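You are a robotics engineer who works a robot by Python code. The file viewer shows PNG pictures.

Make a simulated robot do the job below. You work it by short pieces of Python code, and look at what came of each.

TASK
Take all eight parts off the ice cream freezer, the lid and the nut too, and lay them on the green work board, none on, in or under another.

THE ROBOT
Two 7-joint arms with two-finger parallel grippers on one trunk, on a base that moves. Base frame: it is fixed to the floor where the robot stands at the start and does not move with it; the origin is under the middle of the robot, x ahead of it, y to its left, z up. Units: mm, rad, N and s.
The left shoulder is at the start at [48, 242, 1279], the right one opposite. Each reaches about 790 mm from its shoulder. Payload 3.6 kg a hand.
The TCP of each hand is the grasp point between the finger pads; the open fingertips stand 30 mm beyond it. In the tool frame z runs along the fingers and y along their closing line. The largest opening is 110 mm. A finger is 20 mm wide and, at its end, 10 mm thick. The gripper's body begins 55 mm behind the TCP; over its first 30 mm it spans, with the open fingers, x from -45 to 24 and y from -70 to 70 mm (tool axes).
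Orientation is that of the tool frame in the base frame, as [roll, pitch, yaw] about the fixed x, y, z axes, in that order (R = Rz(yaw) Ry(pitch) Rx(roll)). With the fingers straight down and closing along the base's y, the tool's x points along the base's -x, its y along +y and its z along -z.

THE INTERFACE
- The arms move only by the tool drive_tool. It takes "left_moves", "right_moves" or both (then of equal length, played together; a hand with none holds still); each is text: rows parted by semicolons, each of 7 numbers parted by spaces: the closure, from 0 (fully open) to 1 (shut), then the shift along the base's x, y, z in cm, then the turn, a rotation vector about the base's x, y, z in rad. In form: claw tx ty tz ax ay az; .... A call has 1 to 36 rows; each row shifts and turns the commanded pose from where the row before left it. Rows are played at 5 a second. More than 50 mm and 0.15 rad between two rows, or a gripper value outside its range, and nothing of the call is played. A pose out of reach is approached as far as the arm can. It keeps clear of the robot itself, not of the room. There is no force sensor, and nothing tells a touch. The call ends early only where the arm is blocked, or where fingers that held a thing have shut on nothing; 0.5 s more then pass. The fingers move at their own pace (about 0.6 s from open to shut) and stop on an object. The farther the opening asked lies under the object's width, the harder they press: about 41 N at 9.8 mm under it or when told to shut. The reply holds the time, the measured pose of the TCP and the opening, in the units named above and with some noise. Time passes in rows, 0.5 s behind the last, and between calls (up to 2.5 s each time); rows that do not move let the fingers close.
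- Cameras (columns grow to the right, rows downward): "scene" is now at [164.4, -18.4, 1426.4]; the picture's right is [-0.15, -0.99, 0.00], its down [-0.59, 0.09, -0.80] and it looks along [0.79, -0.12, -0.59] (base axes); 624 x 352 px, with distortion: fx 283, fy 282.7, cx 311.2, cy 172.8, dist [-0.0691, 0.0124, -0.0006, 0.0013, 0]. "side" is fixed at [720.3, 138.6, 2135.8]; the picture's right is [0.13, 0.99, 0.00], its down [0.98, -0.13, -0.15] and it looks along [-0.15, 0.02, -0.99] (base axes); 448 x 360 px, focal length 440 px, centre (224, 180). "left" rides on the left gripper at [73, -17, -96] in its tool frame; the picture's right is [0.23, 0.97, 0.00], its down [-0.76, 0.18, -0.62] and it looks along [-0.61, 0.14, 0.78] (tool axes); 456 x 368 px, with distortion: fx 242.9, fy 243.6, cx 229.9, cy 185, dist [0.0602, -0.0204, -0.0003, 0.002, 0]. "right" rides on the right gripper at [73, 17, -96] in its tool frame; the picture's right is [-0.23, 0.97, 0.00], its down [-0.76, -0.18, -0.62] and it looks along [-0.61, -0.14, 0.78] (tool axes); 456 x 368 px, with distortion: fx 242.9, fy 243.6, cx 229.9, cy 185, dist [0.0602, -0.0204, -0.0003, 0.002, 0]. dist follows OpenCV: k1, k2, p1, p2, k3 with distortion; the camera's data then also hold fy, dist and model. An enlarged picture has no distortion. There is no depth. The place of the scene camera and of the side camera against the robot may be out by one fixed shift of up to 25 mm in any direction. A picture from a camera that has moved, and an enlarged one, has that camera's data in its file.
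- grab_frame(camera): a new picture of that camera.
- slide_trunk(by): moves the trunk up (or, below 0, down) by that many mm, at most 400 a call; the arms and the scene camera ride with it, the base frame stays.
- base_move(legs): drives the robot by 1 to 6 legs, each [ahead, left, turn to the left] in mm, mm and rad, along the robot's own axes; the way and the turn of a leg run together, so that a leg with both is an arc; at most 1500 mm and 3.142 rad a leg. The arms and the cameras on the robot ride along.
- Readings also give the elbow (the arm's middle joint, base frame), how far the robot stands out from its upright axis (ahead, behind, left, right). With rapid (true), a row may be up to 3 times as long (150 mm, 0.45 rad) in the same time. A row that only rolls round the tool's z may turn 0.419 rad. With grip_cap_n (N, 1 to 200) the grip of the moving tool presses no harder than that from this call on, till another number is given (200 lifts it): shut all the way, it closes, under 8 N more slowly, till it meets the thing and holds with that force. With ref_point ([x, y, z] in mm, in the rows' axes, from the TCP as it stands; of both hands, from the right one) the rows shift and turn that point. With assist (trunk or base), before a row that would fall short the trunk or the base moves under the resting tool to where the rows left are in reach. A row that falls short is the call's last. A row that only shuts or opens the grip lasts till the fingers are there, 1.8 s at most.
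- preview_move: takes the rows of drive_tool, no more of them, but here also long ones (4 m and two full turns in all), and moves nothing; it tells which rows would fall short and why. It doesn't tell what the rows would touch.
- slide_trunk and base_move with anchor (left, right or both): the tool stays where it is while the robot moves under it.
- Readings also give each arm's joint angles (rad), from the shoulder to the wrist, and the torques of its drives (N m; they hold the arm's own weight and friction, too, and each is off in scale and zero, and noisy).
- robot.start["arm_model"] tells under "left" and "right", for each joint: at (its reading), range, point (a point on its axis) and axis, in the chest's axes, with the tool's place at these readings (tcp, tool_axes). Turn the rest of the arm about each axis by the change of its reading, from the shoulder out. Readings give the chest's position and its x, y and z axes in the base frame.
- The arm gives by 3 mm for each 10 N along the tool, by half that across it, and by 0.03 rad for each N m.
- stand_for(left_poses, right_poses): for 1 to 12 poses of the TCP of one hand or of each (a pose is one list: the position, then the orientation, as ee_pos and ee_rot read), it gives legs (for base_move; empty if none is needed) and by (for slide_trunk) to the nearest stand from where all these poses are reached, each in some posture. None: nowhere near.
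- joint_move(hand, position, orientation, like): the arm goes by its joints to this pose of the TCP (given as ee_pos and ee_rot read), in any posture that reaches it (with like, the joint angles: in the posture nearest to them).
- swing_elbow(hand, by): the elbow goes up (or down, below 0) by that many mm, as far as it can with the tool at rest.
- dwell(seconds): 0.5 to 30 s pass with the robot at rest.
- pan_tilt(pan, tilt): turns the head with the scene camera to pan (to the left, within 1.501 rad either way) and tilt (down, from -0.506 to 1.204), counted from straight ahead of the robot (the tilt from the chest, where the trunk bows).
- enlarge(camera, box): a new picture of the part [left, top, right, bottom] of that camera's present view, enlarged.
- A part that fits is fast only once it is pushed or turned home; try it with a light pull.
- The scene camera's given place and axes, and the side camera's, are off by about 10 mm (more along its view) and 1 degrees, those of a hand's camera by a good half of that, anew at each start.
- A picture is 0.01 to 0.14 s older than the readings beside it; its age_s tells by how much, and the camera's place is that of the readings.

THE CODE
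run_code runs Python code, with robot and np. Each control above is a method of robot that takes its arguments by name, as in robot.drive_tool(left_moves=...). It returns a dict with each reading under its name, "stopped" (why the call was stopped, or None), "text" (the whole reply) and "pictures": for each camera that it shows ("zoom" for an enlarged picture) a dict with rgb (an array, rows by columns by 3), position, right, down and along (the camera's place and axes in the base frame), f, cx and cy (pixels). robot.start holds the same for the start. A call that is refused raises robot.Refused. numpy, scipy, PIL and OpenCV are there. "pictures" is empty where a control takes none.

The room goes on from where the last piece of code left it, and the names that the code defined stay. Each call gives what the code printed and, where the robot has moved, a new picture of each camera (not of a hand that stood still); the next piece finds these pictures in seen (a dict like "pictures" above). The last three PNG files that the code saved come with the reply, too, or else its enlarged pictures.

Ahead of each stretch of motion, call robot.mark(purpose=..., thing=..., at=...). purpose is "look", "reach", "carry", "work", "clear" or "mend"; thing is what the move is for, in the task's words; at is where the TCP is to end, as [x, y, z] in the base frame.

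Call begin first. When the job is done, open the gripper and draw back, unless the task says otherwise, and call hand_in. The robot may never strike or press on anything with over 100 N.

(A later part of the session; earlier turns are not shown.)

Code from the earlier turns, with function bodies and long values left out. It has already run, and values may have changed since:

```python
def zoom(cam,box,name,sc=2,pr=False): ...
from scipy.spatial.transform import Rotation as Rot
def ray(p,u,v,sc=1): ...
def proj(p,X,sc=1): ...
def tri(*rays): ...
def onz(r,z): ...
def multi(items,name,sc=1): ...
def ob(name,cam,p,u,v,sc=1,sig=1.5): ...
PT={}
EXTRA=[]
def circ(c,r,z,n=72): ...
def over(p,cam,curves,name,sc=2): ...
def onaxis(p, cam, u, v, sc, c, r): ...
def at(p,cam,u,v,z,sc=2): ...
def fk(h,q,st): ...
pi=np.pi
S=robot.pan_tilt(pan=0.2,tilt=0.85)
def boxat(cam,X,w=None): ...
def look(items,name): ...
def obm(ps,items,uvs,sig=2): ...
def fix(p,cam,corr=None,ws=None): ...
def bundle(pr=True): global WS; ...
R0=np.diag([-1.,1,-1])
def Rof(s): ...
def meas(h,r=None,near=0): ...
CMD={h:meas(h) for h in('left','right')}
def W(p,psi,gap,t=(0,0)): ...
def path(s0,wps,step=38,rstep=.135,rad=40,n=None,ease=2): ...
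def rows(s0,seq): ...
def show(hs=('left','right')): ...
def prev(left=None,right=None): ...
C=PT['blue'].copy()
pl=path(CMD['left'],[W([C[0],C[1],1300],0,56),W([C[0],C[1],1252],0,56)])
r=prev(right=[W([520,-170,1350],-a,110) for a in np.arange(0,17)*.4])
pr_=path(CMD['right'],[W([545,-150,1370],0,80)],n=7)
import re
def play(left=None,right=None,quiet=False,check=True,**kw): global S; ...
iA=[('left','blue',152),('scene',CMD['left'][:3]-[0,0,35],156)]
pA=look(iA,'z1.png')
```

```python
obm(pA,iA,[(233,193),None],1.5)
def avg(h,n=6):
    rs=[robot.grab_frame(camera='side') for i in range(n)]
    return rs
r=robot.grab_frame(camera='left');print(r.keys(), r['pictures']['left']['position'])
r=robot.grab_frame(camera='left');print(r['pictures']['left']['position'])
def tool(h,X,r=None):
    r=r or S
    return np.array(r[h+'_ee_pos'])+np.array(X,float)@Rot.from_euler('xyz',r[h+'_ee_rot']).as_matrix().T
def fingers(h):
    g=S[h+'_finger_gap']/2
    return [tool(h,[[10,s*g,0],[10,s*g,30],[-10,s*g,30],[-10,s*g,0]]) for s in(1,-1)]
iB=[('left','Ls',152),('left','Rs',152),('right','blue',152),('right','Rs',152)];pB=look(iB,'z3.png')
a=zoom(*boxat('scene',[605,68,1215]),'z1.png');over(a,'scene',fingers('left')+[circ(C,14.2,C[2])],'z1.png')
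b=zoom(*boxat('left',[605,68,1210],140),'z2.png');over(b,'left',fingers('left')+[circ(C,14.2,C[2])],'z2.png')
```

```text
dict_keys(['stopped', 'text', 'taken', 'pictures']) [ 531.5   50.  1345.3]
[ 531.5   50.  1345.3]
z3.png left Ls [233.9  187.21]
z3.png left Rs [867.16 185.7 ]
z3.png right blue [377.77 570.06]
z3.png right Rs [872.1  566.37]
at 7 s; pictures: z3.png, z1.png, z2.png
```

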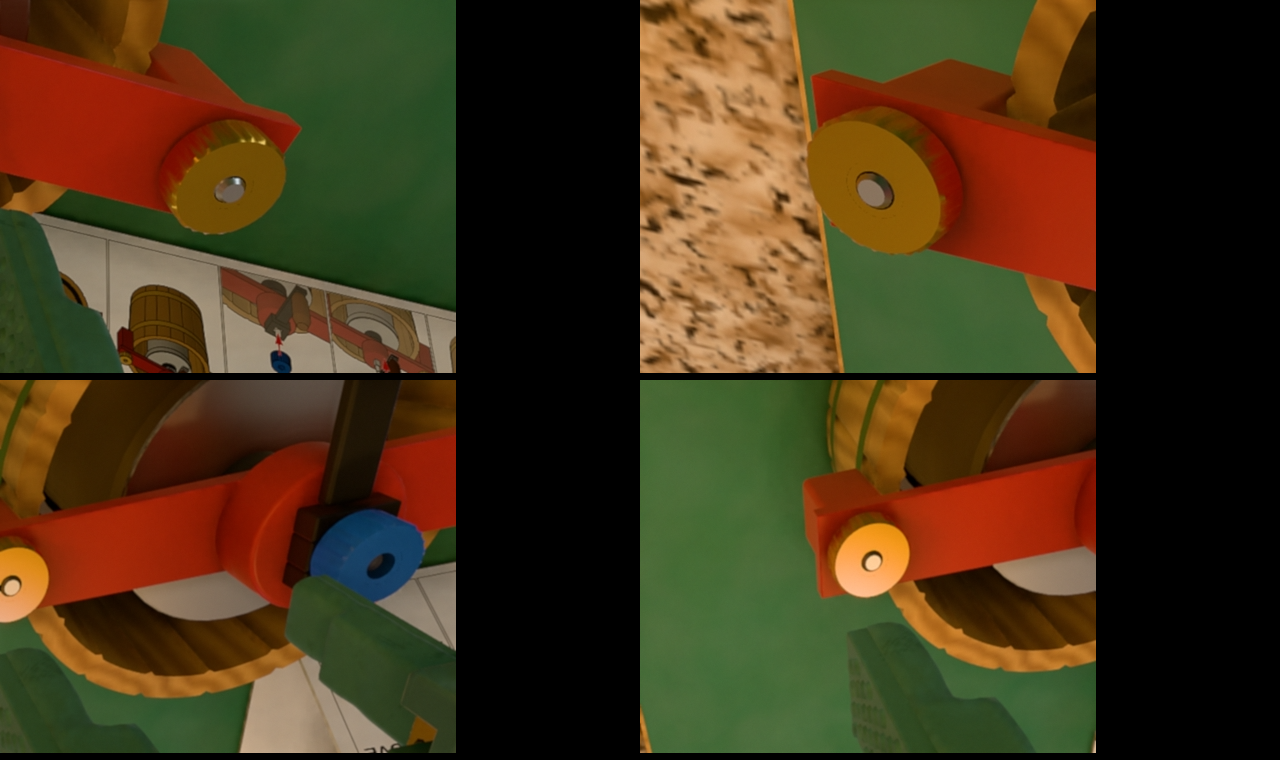

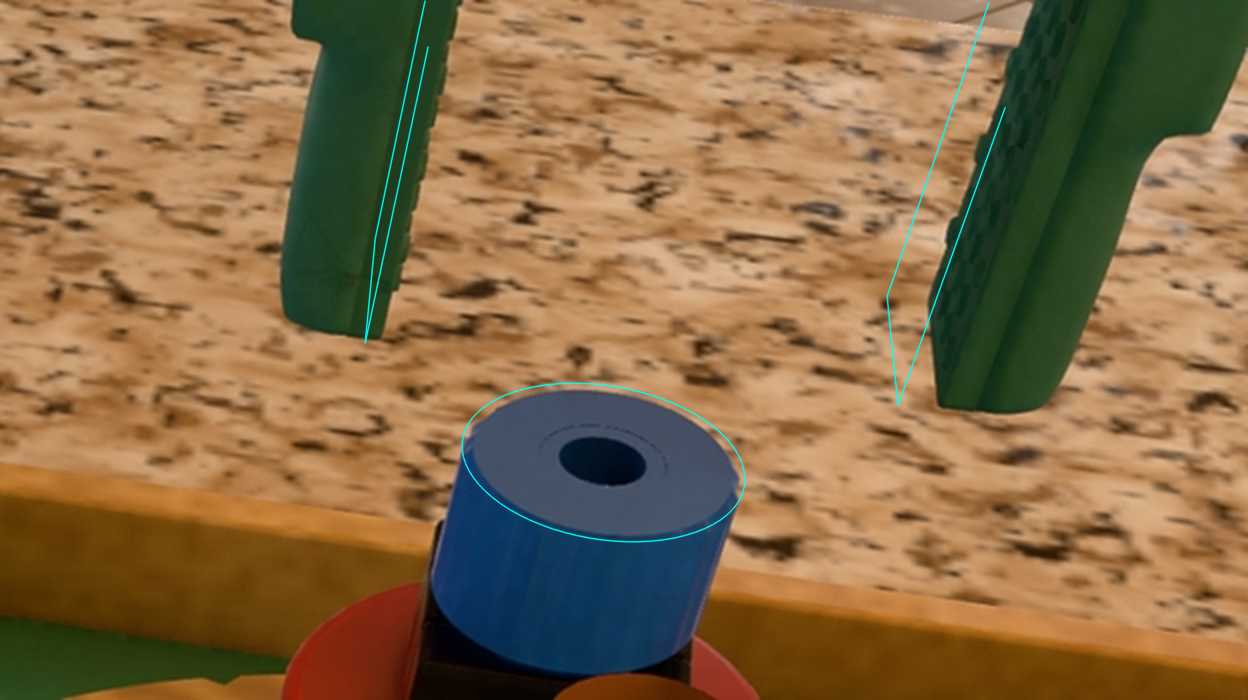

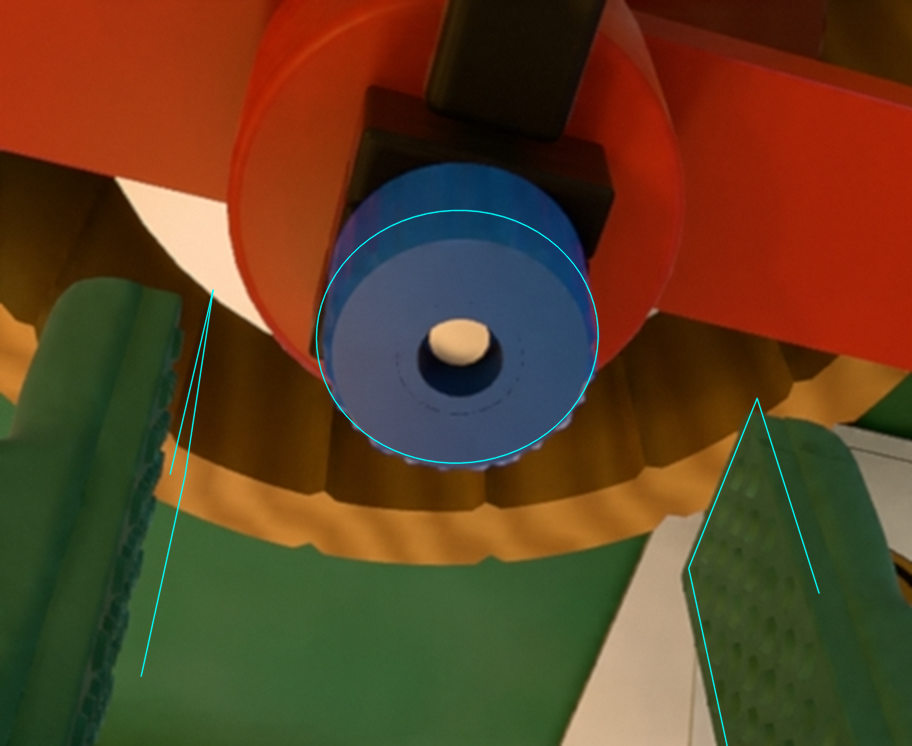

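```python
obm(pB,iB,[(233,191),(871,191),(381,566),(873,562)],2)
MOUNT={}
for h,sy in(('left',-1),('right',1)):
    al=np.array([-73,-17*sy,0.]);al=al/np.linalg.norm(al)*0.6227;al[2]=np.sqrt(1-0.6227**2)
    ri=np.array([-17*sy,73,0.]);ri/=np.linalg.norm(ri)
    MOUNT[h]=(np.array([73,17*sy,-96.]),np.c_[ri,np.cross(al,ri),al])
def toolpose(p,h):
    R=np.c_[p['right'],p['down'],p['along']]@MOUNT[h][1].T
    return p['position']-R@MOUNT[h][0],R
t,R=toolpose(b,'left');print(t,R, toolpose(pB[3],'right'))
KNOWN={}
def known(n,X,s=.5): KNOWN[n]=(np.array(X),s);PT[n]=np.array(X)
EXTRA[:]=[lambda C,P: np.concatenate([(P[n]-X)/s for n,(X,s) in KNOWN.items()])]
g=26.1
known('f1',t+R@[9.5,g,30]);known('f2',t+R@[9.5,-g,30]);known('f3',t+R@[-9.5,g,30]);known('f4',t+R@[-9.5,-g,30])
ob('f1','scene',a,382,341,2);ob('f2','scene',a,938,408,2);ob('f4','scene',a,929,305,2,3)
ob('f1','left',b,746,416,2);ob('f2','left',b,181,293,2);ob('f3','left',b,683,574,2)
t,R=toolpose(pB[3],'right');g=S['right_finger_gap']/2+.7
known('g1',t+R@[9.5,g,30]);known('g3',t+R@[-9.5,g,30])
ob('g1','right',pB[3],848-640,632-380);ob('g3','right',pB[3],850-640,720-380)
bundle()
```

```text
[ 604.69   66.72 1249.39] [[-1.  0.  0.]
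 [ 0.  1. -0.]
 [-0. -0. -1.]] (array([ 543.88, -132.95, 1376.23]), array([[-1.  ,  0.01,  0.01],
       [ 0.01,  1.  ,  0.01],
       [-0.01,  0.01, -1.  ]]))
scene [-0.35 -0.59  6.14] [-0.89  0.01 -0.49]
side [12.54 -9.9  -2.31] [0.04 0.01 0.09]
left [-1.59 -2.1  -3.85] [-0.18 -0.43  0.28]
right [3.95 0.97 4.76] [-0.05 -0.22 -0.04]
FR [ 933.45 -190.7   930.31] [2.41 1.45 1.72]
Ls [ 608.31  180.79 1158.22] [0.73 0.51 0.72]
NL [499.39 618.36 930.33] [1.62 2.04 1.71]
NR [ 470.16 -173.4   930.32] [1.08 1.13 1.69]
Rs [ 600.12  -44.57 1158.21] [0.66 0.49 0.72]
blue [ 604.09   68.25 1204.32] [0.62 0.38 0.7 ]
cardBL [758.29 603.9  936.32] [3.31 3.58 3.34]
cardTR [ 892.4   177.69 1196.44] [1.74 1.11 1.39]
f1 [ 595.7    93.   1219.49] [0.4  0.34 0.4 ]
f2 [ 595.15   40.53 1219.48] [0.39 0.35 0.4 ]
f3 [ 614.43   93.01 1219.56] [0.41 0.39 0.46]
f4 [ 614.15   40.41 1219.43] [0.48 0.41 0.43]
g1 [ 534.96  -90.69 1346.44] [0.41 0.39 0.48]
g3 [ 553.32  -91.19 1346.11] [0.42 0.39 0.47]
han [ 519.3    71.56 1233.26] [1.1  0.49 0.87]
ws [-6.76  9.04 -8.99] cost 20.706742739326884 big []
at 7 s; pictures: none, as the robot has not moved
```

```python
C=np.array([604.2,68.2,1204.3])
def hold(s,gap,n=1):
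    s=s.copy();s[6]=gap;return [s.copy() for i in range(n)]
def tp(h):
    p=robot.grab_frame(camera=h)['pictures'][h];t,R=toolpose(p,h);print(h,'true tcp',t,'err',t-CMD[h][:3],np.round(Rot.from_matrix(R@Rof(CMD[h]).T).as_rotvec()*1000));return t,R
sq=path(CMD['left'],[W([C[0],C[1],1221.5],0,46)],step=15,ease=1)
play(left=sq+hold(sq[-1],0,2));tp('left')
iA=[('left','blue',152),('scene',C-[0,0,10])];pA=look(iA,'z1.png')
robot.mark(purpose='work',thing='blue nut: unscrew it',at=[C[0],C[1],1222])
play(left=[W([C[0],C[1],1221.5+.3*a],a,0) for a in(.1,.3,.6,.95,1.3,1.57)]);tp('left')
pA=look(iA,'z2.png')
```

```text
5 rows, every 1 : every row is in reach
t 8.5
left at [ 604.8   68.1 1222.7] psi 0.003 err [ 0.6 -0.1  1.2] [3. 3. 3.] gap 26.7 
   q [ 2.1   0.13 -1.75  1.43 -1.7   1.85 -2.48] tau [10.68 -0.35  6.36 -1.84  0.11 -0.29  0.06] elbow [492.2, 335.3, 1414.5]
["left joints allow a turn about the tool's z of: [0.524, -5.934]"]
left true tcp [ 606.03   68.37 1221.4 ] err [ 1.83  0.17 -0.1 ] [1. 2. 1.]
z1.png left blue [231.43 186.96]
z1.png scene [ 604.2   68.2 1194.3] [951.64 181.49]
6 rows, every 1 : every row is in reach
t 10.2
left at [ 605.1   69.1 1221.1] psi 1.565 err [ 0.9   0.9  -0.87] [-5. -1.  3.] gap 26.7 
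   q [ 2.06  0.14 -1.69  1.44 -1.77  1.91 -0.92] tau [10.51 -0.76  6.58 -1.77 -0.05 -0.32  0.13] elbow [495.2, 337.6, 1401.9]
["left joints allow a turn about the tool's z of: [2.094, -4.363]"]
left true tcp [ 604.44   70.12 1221.96] err [ 0.24  1.92 -0.02] [ 0.  2. -5.]
z2.png left blue [230.64 187.3 ]
z2.png scene [ 604.2   68.2 1194.3] [952.8  182.05]
at 10 s; pictures: scene, left, side, z1.png, z2.png
```

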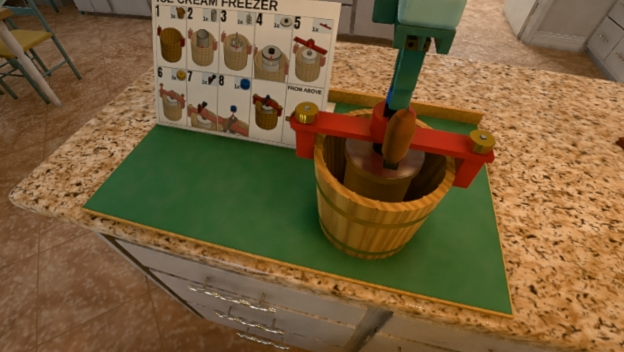

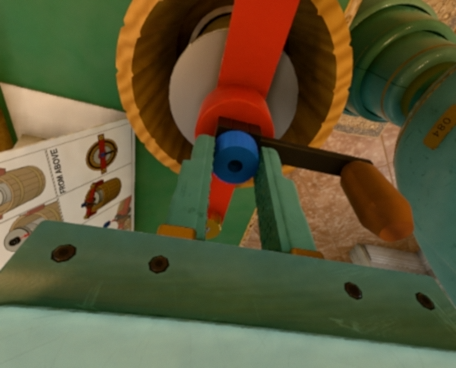

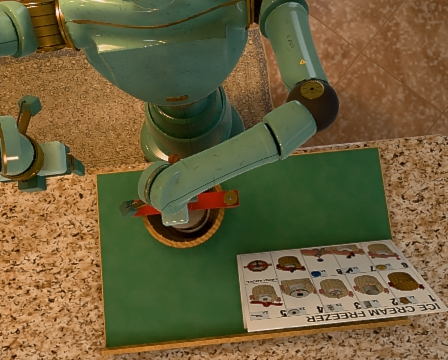

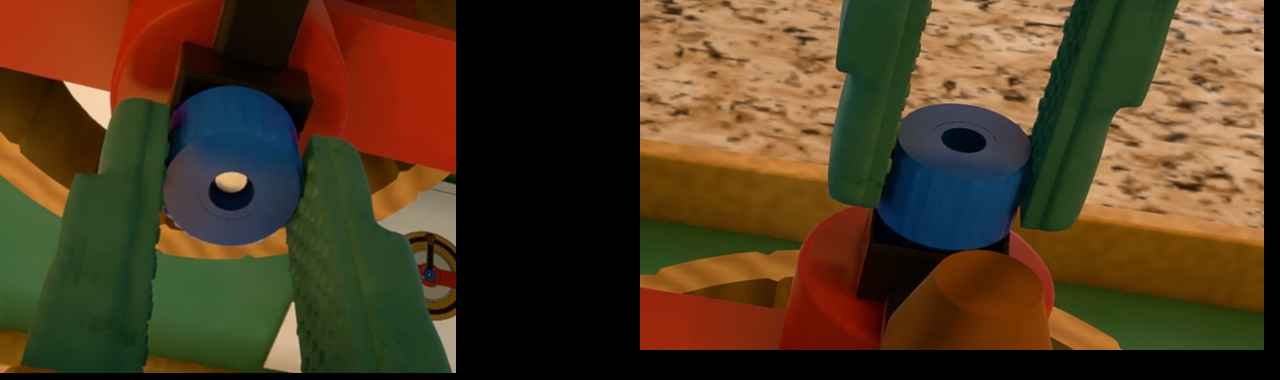

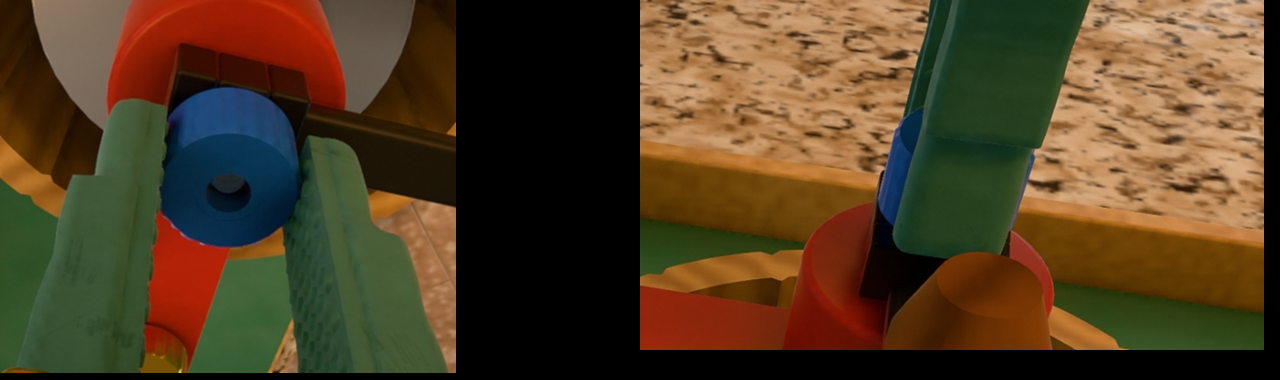

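```python
iA=[('left','blue'),('scene',C-[0,0,10]),('right','blue')];pA0=look(iA,'z1.png')
play(left=[W([C[0],C[1],z],1.57,0) for z in(1223.5,1225)]);tp('left')
pA=look(iA,'z2.png')
```

```text
z1.png left blue [232.53 189.51]
z1.png scene [ 604.2   68.2 1194.3] [952.8  182.05]
z1.png right blue [303.75 570.45]
2 rows, every 1 : every row is in reach
t 10.8
left at [ 605.1   69.1 1221.1] psi 1.565 err [ 0.9  0.9 -3.9] [-5. -1.  3.] gap 26.7 
   q [ 2.06  0.14 -1.69  1.44 -1.77  1.91 -0.92] tau [13.64  1.    8.65 -2.83 -0.09 -0.41  0.12] elbow [495.2, 337.6, 1401.9]
["left joints allow a turn about the tool's z of: [2.094, -4.363]"]
left true tcp [ 604.48   70.05 1221.98] err [ 0.28  1.85 -3.02] [ 1.  2. -5.]
z2.png left blue [232.76 190.01]
z2.png scene [ 604.2   68.2 1194.3] [953.08 182.23]
z2.png right blue [303.53 571.62]
at 11 s; pictures: scene, side, z1.png, z2.png
```

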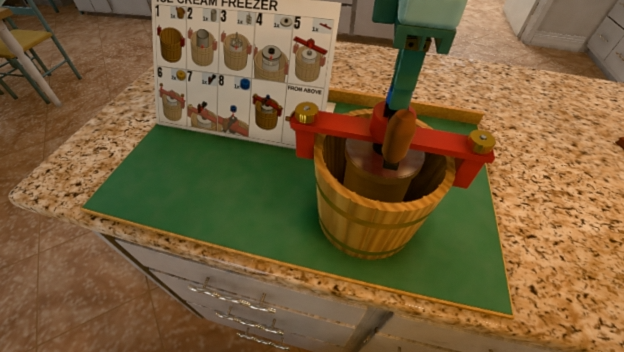

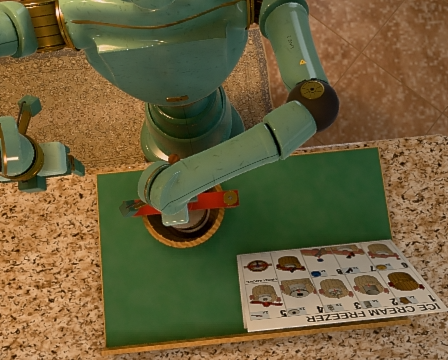

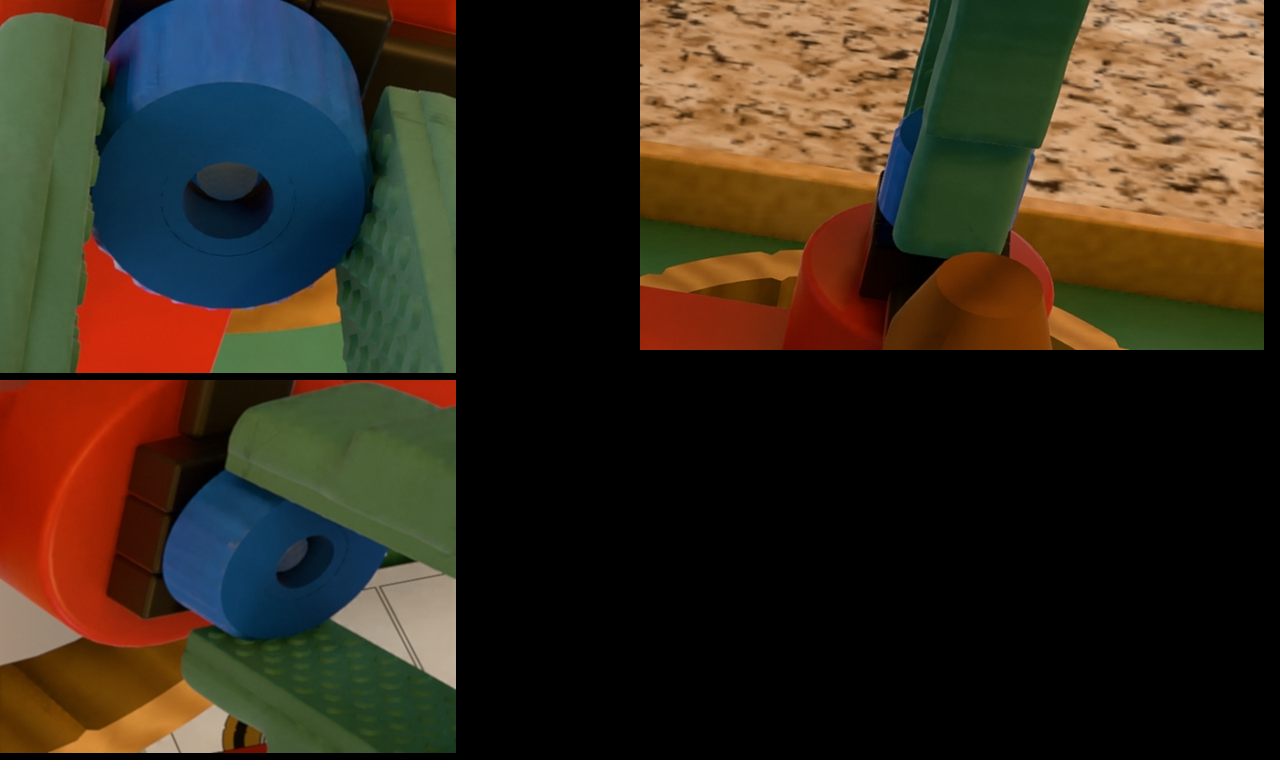

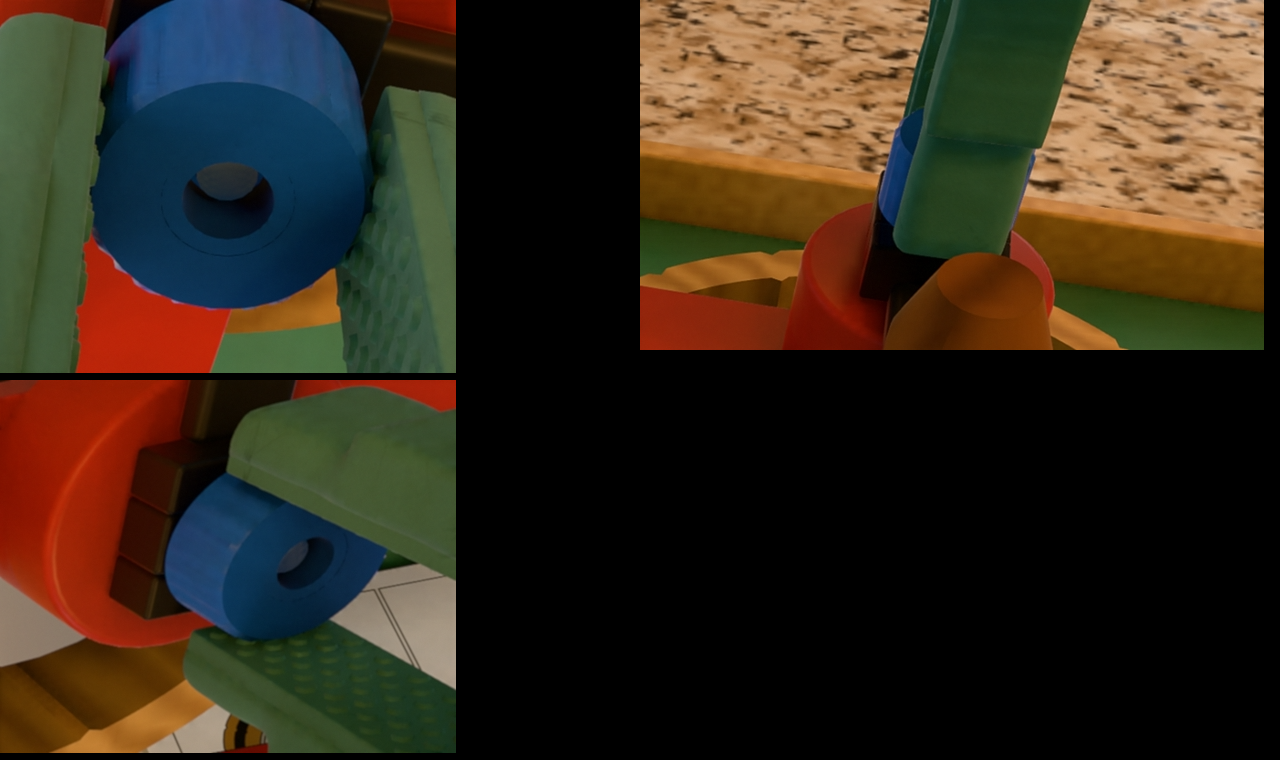

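```python
def turn(h,a1,dz=0,xy=None):
    s0=CMD[h].copy();s1=s0.copy();s1[3]=a1;s1[2]+=dz
    if xy is not None: s1[:2]=xy
    return path(s0,[s1],rstep=.39,ease=0)
for a1 in(3.1,4.6,5.8):
    play(left=turn('left',a1,.3,(604.8,69)));t,R=tp('left')
    if t[2]-CMD['left'][2]>-1: break
pA=look(iA,'z2.png')
```

```text
4 rows, every 1 : every row is in reach
t 12.0
left at [ 603.8   68.8 1221.2] psi 3.096 err [-1.  -0.2 -4.1] [-4.  1.  3.] gap 26.7 
   q [ 2.02  0.14 -1.63  1.44 -1.85  1.97  0.6 ] tau [13.73  2.14  8.24 -3.51 -0.71 -0.47  0.12] elbow [500.3, 335.5, 1390.8]
["left joints allow a turn about the tool's z of: [3.491, -2.793]"]
left true tcp [ 603.33   68.36 1221.23] err [-1.47 -0.64 -4.07] [-2.  4. -3.]
4 rows, every 1 : every row is in reach
t 13.1
left at [ 604.6   69.1 1222. ] psi 4.594 err [-0.2  0.1 -3.6] [-6. -3. -0.] gap 26.7 
   q [ 1.93  0.14 -1.51  1.44 -2.03  2.11  2.05] tau [13.93  1.83  8.13 -2.68 -0.63 -0.2   0.15] elbow [503.8, 336.8, 1366.2]
["left joints allow a turn about the tool's z of: [5.061, -1.396]"]
left true tcp [ 606.05   66.91 1222.01] err [ 1.25 -2.09 -3.59] [-3.  2. -5.]
4 rows, every 1 : every row is in reach
t 14.4
left at [ 605.3   68.6 1222.3] psi 5.804 err [ 0.5 -0.4 -3.6] [4. 6. 0.] gap 26.7 
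   q [ 1.72  0.09 -1.23  1.43 -2.54  2.51  3.02] tau [14.94  0.52  8.89 -0.25 -0.73 -0.52  0.14] elbow [519.4, 321.9, 1313.6]
["left joints allow a turn about the tool's z of: [6.283, -0.175]"]
left true tcp [ 605.82   68.84 1222.3 ] err [ 1.02 -0.16 -3.6 ] [7. 1. 4.]
z2.png left blue [231.05 190.08]
z2.png scene [ 604.2   68.2 1194.3] [948.97 181.59]
z2.png right blue [318.11 570.45]
at 14 s; pictures: scene, left, side, z2.png
```

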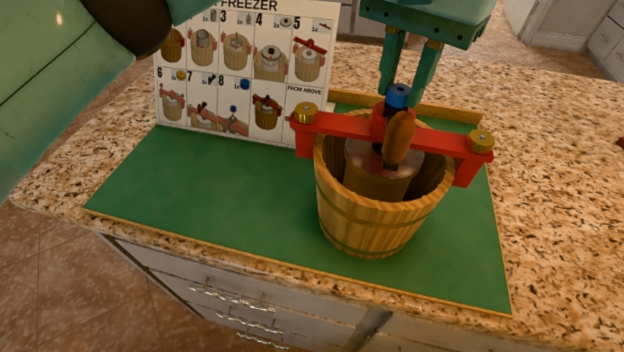

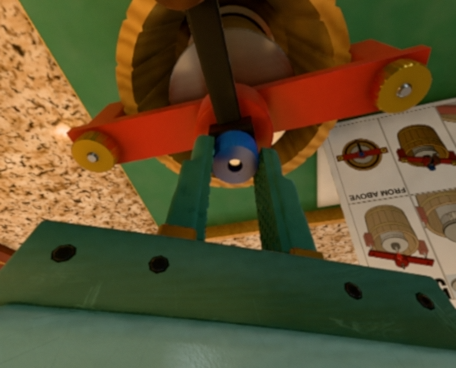

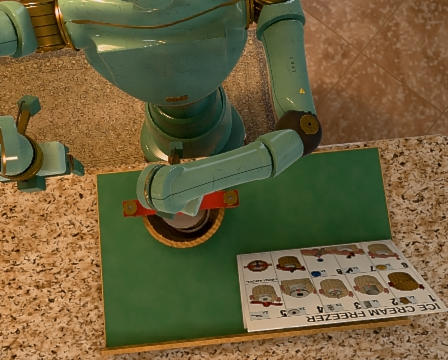

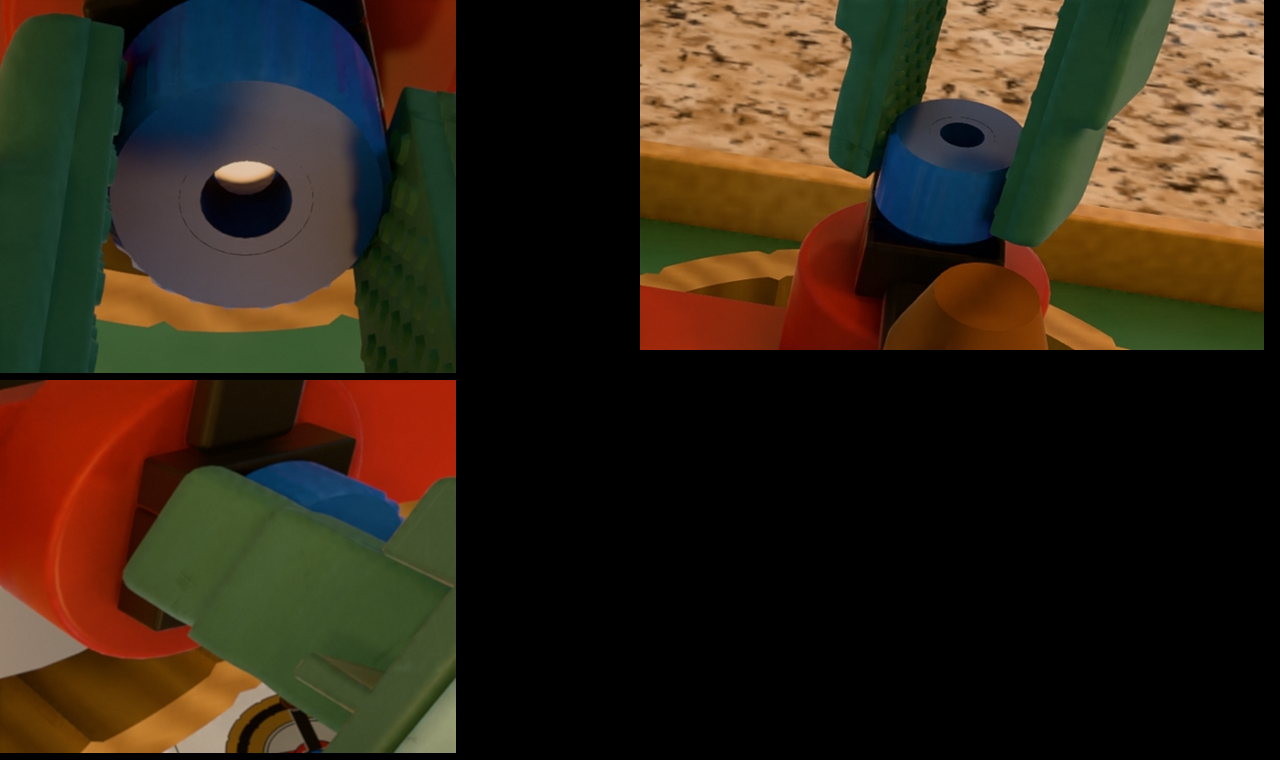

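```python
def rewind(h,a0,z,gap=40,xy=None):
    s=CMD[h].copy();s[2]=z;s0=s.copy();s0[6]=0;s[6]=gap
    s1=s.copy();s1[3]=a0
    if xy is not None: s1[:2]=xy
    sq=path(s,[s1],rstep=.41,ease=0)
    return [s0,s]+sq+hold(s1,0,1)
pB1=pA
play(left=rewind('left',-0.1,1222.5,40,(604.8,68.5)));tp('left')
pA=look(iA,'z1.png')
for a1,dz in((1.45,3),(3.0,.3),(4.5,.3),(5.7,.3)):
    play(left=turn('left',a1,dz));t,R=tp('left')
    if t[2]-CMD['left'][2]>-1: break
pA=look(iA,'z2.png')
```

```text
18 rows, every 1 : every row is in reach
t 18.8
left at [ 605.5   69.  1222.1] psi -0.106 err [ 0.7  0.5 -0.4] [-6. -3.  0.] gap 26.1 
   q [ 2.07  0.14 -1.71  1.43 -1.75  1.89 -2.59] tau [10.96  0.53  6.3  -1.84 -0.02 -0.16  0.09] elbow [490.8, 335.3, 1404.6]
["left joints allow a turn about the tool's z of: [0.349, -6.109]"]
left true tcp [ 605.13   68.17 1221.68] err [ 0.33 -0.33 -0.82] [-2.  1. -3.]
z1.png left blue [233.42 189.2 ]
z1.png scene [ 604.2   68.2 1194.3] [951.14 180.62]
z1.png right blue [315.16 572.42]
4 rows, every 1 : every row is in reach
t 20.2
left at [ 605.7   70.  1222.2] psi 1.454 err [ 0.9  1.5 -3.3] [ 4. -1. -0.] gap 26.1 
   q [ 2.02  0.14 -1.64  1.44 -1.85  1.97 -1.04] tau [13.22  2.04  8.07 -3.28 -0.45 -0.31  0.12] elbow [496.7, 337.0, 1389.7]
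["left joints allow a turn about the tool's z of: [1.92, -4.538]"]
left true tcp [ 605.47   70.6  1222.7 ] err [ 0.67  2.1  -2.8 ] [ 0. -2.  4.]
4 rows, every 1 : every row is in reach
t 21.5
left at [ 604.6   69.7 1222.3] psi 3.005 err [-0.2  1.2 -3.5] [5. 0. 7.] gap 26.1 
   q [ 1.95  0.14 -1.53  1.43 -1.99  2.09  0.46] tau [14.3   1.95  8.63 -2.74 -0.86 -0.6   0.1 ] elbow [504.5, 336.7, 1368.5]
["left joints allow a turn about the tool's z of: [3.491, -2.967]"]
left true tcp [ 603.54   67.27 1222.46] err [-1.26 -1.23 -3.34] [1. 8. 4.]
4 rows, every 1 : every row is in reach
t 22.6
left at [ 605.4   67.7 1223.1] psi 4.501 err [ 0.6 -0.8 -3. ] [ 1. -2.  2.] gap 26.2 
   q [ 1.84  0.13 -1.39  1.43 -2.22  2.26  1.88] tau [13.75  1.27  8.1  -2.19 -0.81 -0.45  0.12] elbow [510.9, 332.9, 1343.5]
["left joints allow a turn about the tool's z of: [4.887, -1.396]"]
left true tcp [ 603.82   66.2  1223.32] err [-0.98 -2.3  -2.78] [-2.  3. -0.]
4 rows, every 1 : every row is in reach
t 23.9
left at [ 605.8   68.9 1224.3] psi 5.698 err [ 1.   0.4 -2.1] [-2. -2.  6.] gap 26.2 
   q [ 1.75  0.1  -1.24  1.43 -2.48  2.48  2.94] tau [14.34  1.16  8.42 -0.53 -0.53 -0.27  0.1 ] elbow [519.2, 324.1, 1313.5]
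["left joints allow a turn about the tool's z of: [6.109, -0.175]"]
left true tcp [ 605.65   67.85 1224.38] err [ 0.85 -0.65 -2.02] [ 0.  4. -1.]
z2.png left blue [228.81 189.49]
z2.png scene [ 604.2   68.2 1194.3] [950.85 182.66]
z2.png right blue [319.17 570.46]
at 24 s; pictures: scene, left, side, z1.png, z2.png
```

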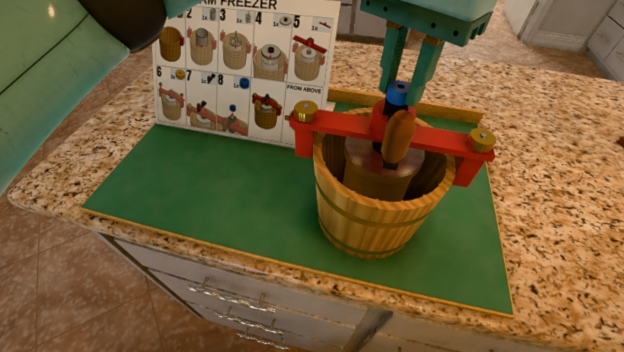

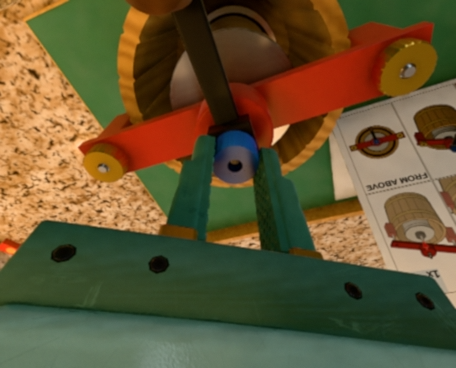

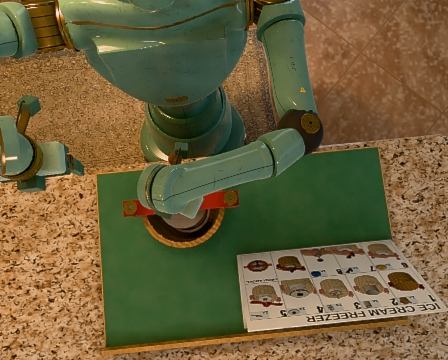

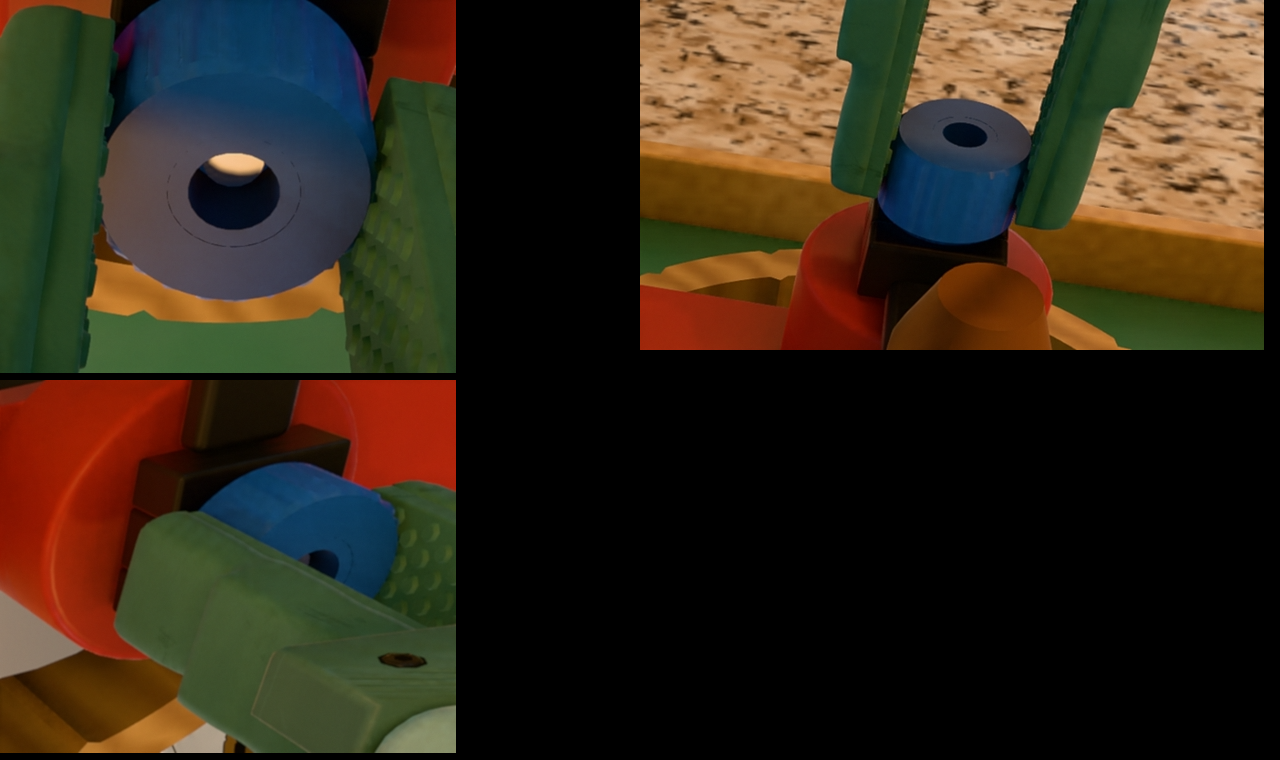

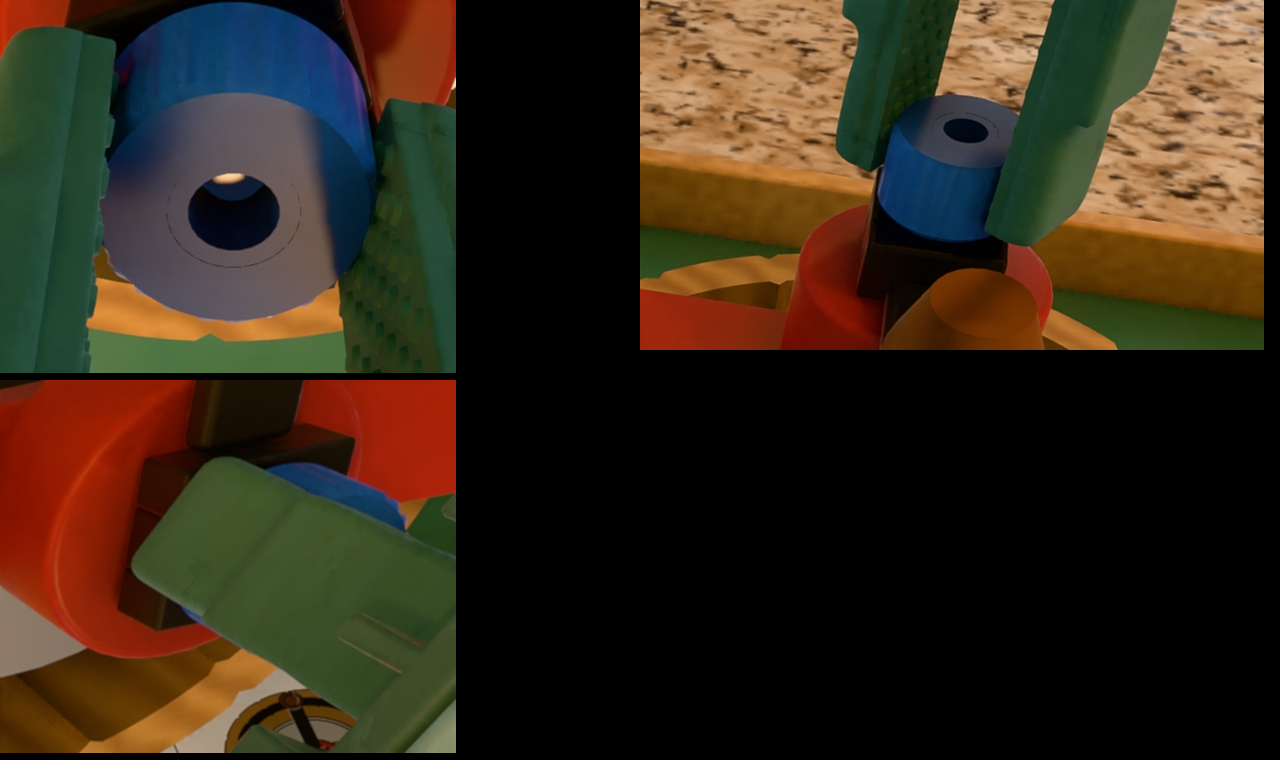

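```python
def lift(h,dz,n=1):
    return [CMD[h]+np.r_[0,0,dz*(i+1)/n,0,0,0,0] for i in range(n)]
z0=t[2]
play(left=lift('left',2));t,R=tp('left')
print('rose',t[2]-z0)
if t[2]-z0<1:
    play(left=rewind('left',-0.1,1224.5,40,(604.8,68.5)));tp('left')
    pA=look(iA,'z1.png')
    for a1,dz in((1.45,3.5),(3.0,.4),(4.5,.4),(5.7,.4)):
        play(left=turn('left',a1,dz));t,R=tp('left')
        if t[2]-CMD['left'][2]>-1.2: break
pA=look(iA,'z2.png')
```

```text
1 rows, every 1 : every row is in reach
t 24.5
left at [ 605.9   68.9 1224.3] psi 5.704 err [ 1.1  0.4 -4.1] [4. 1. 6.] gap 26.2 
   q [ 1.75  0.1  -1.24  1.43 -2.48  2.48  2.95] tau [16.09  1.17  9.42 -0.15 -0.48 -0.17  0.12] elbow [519.2, 324.1, 1313.5]
["left joints allow a turn about the tool's z of: [6.109, -0.175]"]
left true tcp [ 605.73   68.97 1223.3 ] err [ 0.93  0.47 -5.1 ] [-1.  6.  1.]
rose -1.0841215841094254
18 rows, every 1 : every row is in reach
t 28.9
left at [ 606.1   69.  1225.3] psi -0.102 err [1.3 0.5 0.8] [-2. -1. -3.] gap 25.7 
   q [ 2.09  0.13 -1.72  1.43 -1.72  1.88 -2.59] tau [10.94  0.26  6.04 -1.96  0.02  0.05  0.06] elbow [492.1, 334.9, 1409.9]
["left joints allow a turn about the tool's z of: [0.349, -6.109]"]
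left true tcp [ 605.83   69.47 1224.48] err [ 1.03  0.97 -0.02] [ 1. -1. -1.]
z1.png left blue [232.06 188.88]
z1.png scene [ 604.2   68.2 1194.3] [949.77 180.11]
z1.png right blue [316.96 571.54]
4 rows, every 1 : every row is in reach
t 30.1
left at [ 605.3   69.9 1225.6] psi 1.449 err [ 0.5  1.4 -2.4] [-1.  1.  2.] gap 25.7 
   q [ 2.05  0.14 -1.66  1.43 -1.81  1.95 -1.05] tau [12.8   1.38  8.19 -3.25 -0.39 -0.64  0.11] elbow [494.5, 334.6, 1397.0]
["left joints allow a turn about the tool's z of: [1.92, -4.538]"]
left true tcp [ 604.39   69.88 1225.14] err [-0.41  1.38 -2.86] [2. 1. 0.]
4 rows, every 1 : every row is in reach
t 31.3
left at [ 604.6   69.4 1224.2] psi 3.003 err [-0.2  0.9 -4.2] [3. 5. 4.] gap 25.7 
   q [ 1.96  0.14 -1.54  1.43 -1.98  2.08  0.46] tau [14.37  1.01  8.21 -3.25 -0.82 -0.61  0.07] elbow [504.3, 337.8, 1375.4]
["left joints allow a turn about the tool's z of: [3.491, -2.967]"]
left true tcp [ 603.67   67.93 1225.76] err [-1.13 -0.57 -2.64] [3. 5. 2.]
4 rows, every 1 : every row is in reach
t 32.5
left at [ 605.3   69.2 1225.8] psi 4.502 err [ 0.5  0.7 -3. ] [ 2. -0.  3.] gap 25.7 
   q [ 1.86  0.13 -1.41  1.43 -2.18  2.24  1.9 ] tau [14.14  1.49  8.48 -1.72 -0.78 -0.5   0.14] elbow [510.9, 336.0, 1349.3]
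["left joints allow a turn about the tool's z of: [4.887, -1.396]"]
left true tcp [ 604.09   67.68 1224.41] err [-0.71 -0.82 -4.39] [-3.  1.  4.]
4 rows, every 1 : every row is in reach
t 33.8
left at [ 605.5   67.6 1226.3] psi 5.701 err [ 0.7 -0.9 -2.9] [ 1.  1. -2.] gap 25.7 
   q [ 1.76  0.11 -1.27  1.43 -2.44  2.44  2.97] tau [14.42  0.71  8.57 -0.99 -0.48 -0.12  0.12] elbow [518.4, 329.1, 1324.6]
["left joints allow a turn about the tool's z of: [6.109, -0.175]"]
left true tcp [ 606.92   68.06 1225.51] err [ 2.12 -0.44 -3.69] [ 2. -1.  1.]
z2.png left blue [233.63 190.62]
z2.png scene [ 604.2   68.2 1194.3] [948.28 180.26]
z2.png right blue [319.87 569.46]
at 34 s; pictures: scene, side, z1.png, z2.png
```

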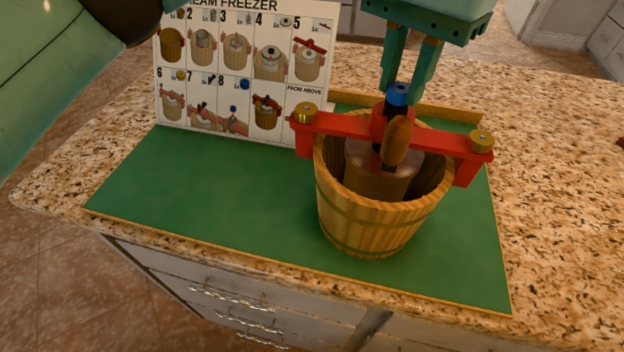

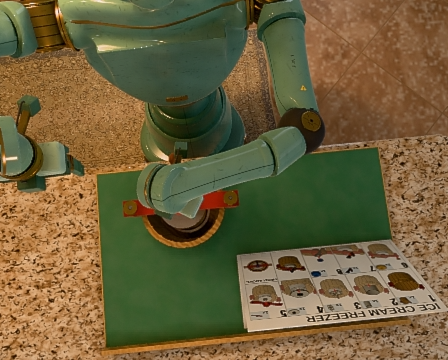

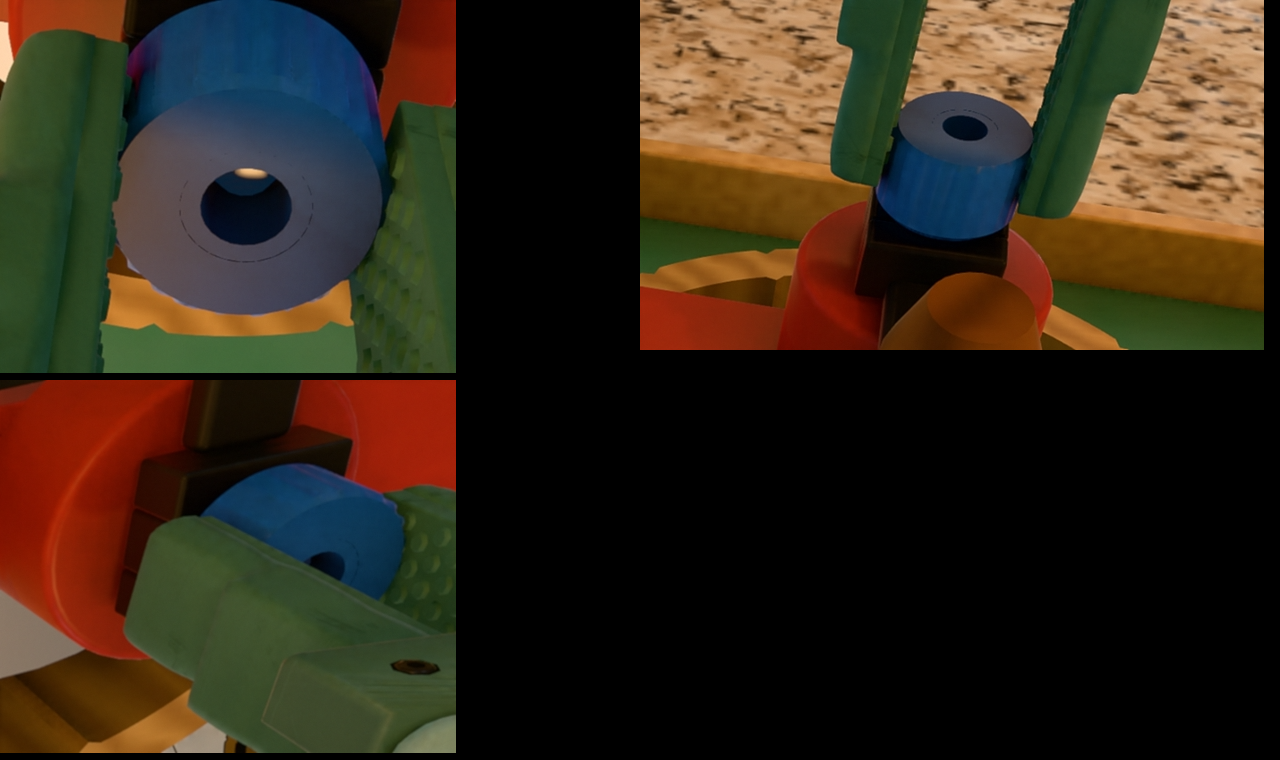

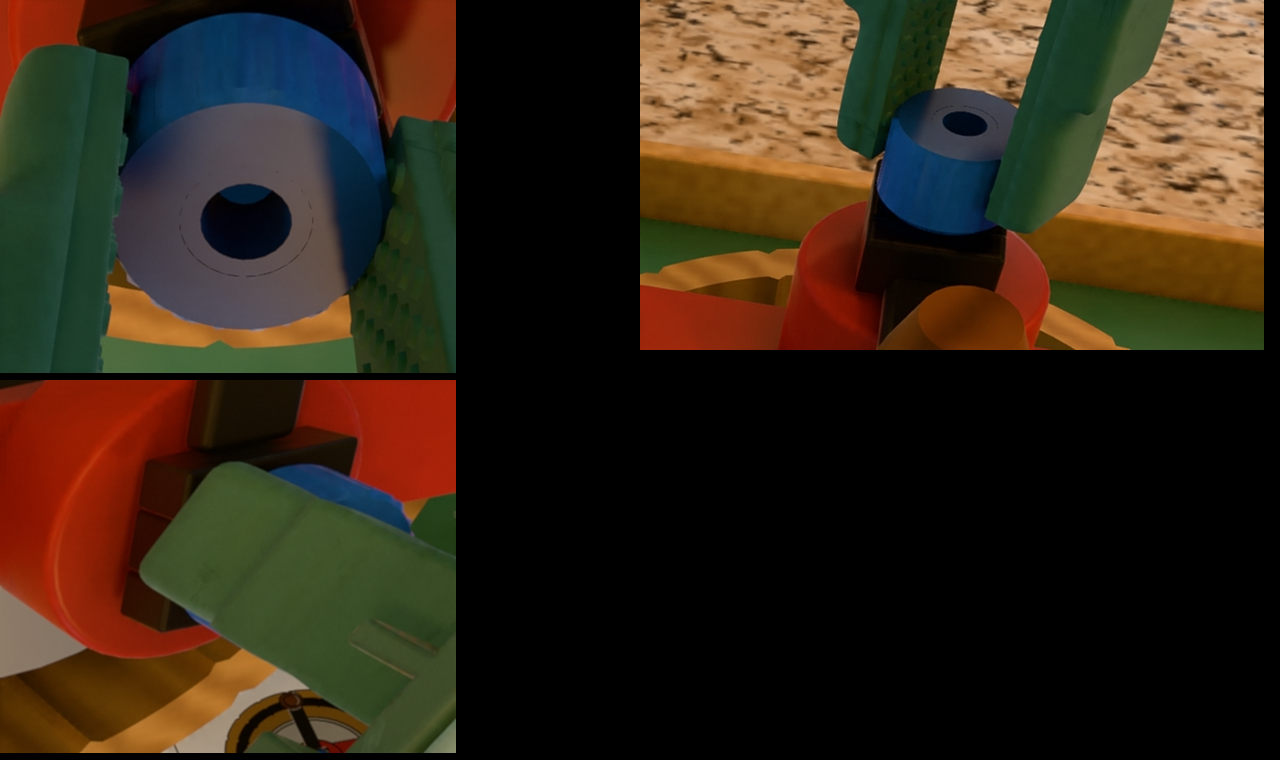

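```python
def stroke(h,a0,a1,z,xy,pull=3,pitch=1.5,first=False,gap=40):
    sq=[] if first else rewind(h,a0,z,gap,xy)
    s=(sq[-1] if sq else CMD[h]).copy()
    n=int(np.ceil((a1-s[3])/.41));a_=s[3]
    for i in range(1,n+1):
        q=s.copy();q[3]=a_+(a1-a_)*i/n;q[2]=z+pull*min(1,i/3)+pitch*(q[3]-a_)/(2*pi);sq.append(q)
    play(**{h:sq})
    e=S[h+'_ee_pos'][2]-CMD[h][2]
    return e
zz=1225.5
for k in range(2):
    e=stroke('left',-0.1,5.7,zz,(604.8,68.5));zz+=1.4
    pA=look(iA[:2],'z%d.png'%(k+1))
    if S['left_joint torques'][0]<12.8: break
```

```text
33 rows, every 1 : every row is in reach
t 41.6
left at [ 605.7   68.3 1228. ] psi 5.701 err [ 0.9  -0.2  -1.88] [ 1. -3.  3.] gap 26.5 
   q [ 1.78  0.11 -1.29  1.43 -2.39  2.41  2.99] tau [14.39  0.63  8.32 -1.22 -0.52 -0.15  0.11] elbow [515.7, 328.0, 1327.2]
["left joints allow a turn about the tool's z of: [6.109, -0.175]"]
z1.png left blue [228.62 189.78]
z1.png scene [ 604.2   68.2 1194.3] [949.4  182.42]
33 rows, every 1 : every row is in reach
t 49.5
left at [ 606.5   68.5 1233.8] psi 5.707 err [1.7  0.   2.52] [ 7. -1.  7.] gap 26.8 
   q [ 1.8   0.11 -1.3   1.41 -2.36  2.39  3.  ] tau [11.38 -0.17  6.43 -0.26 -0.32 -0.22  0.08] elbow [516.2, 328.6, 1334.1]
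["left joints allow a turn about the tool's z of: [6.109, -0.175]"]
z2.png left blue [233.46 189.57]
z2.png scene [ 604.2   68.2 1194.3] [949.97 180.87]
at 49 s; pictures: scene, left, side, z1.png, z2.png
```

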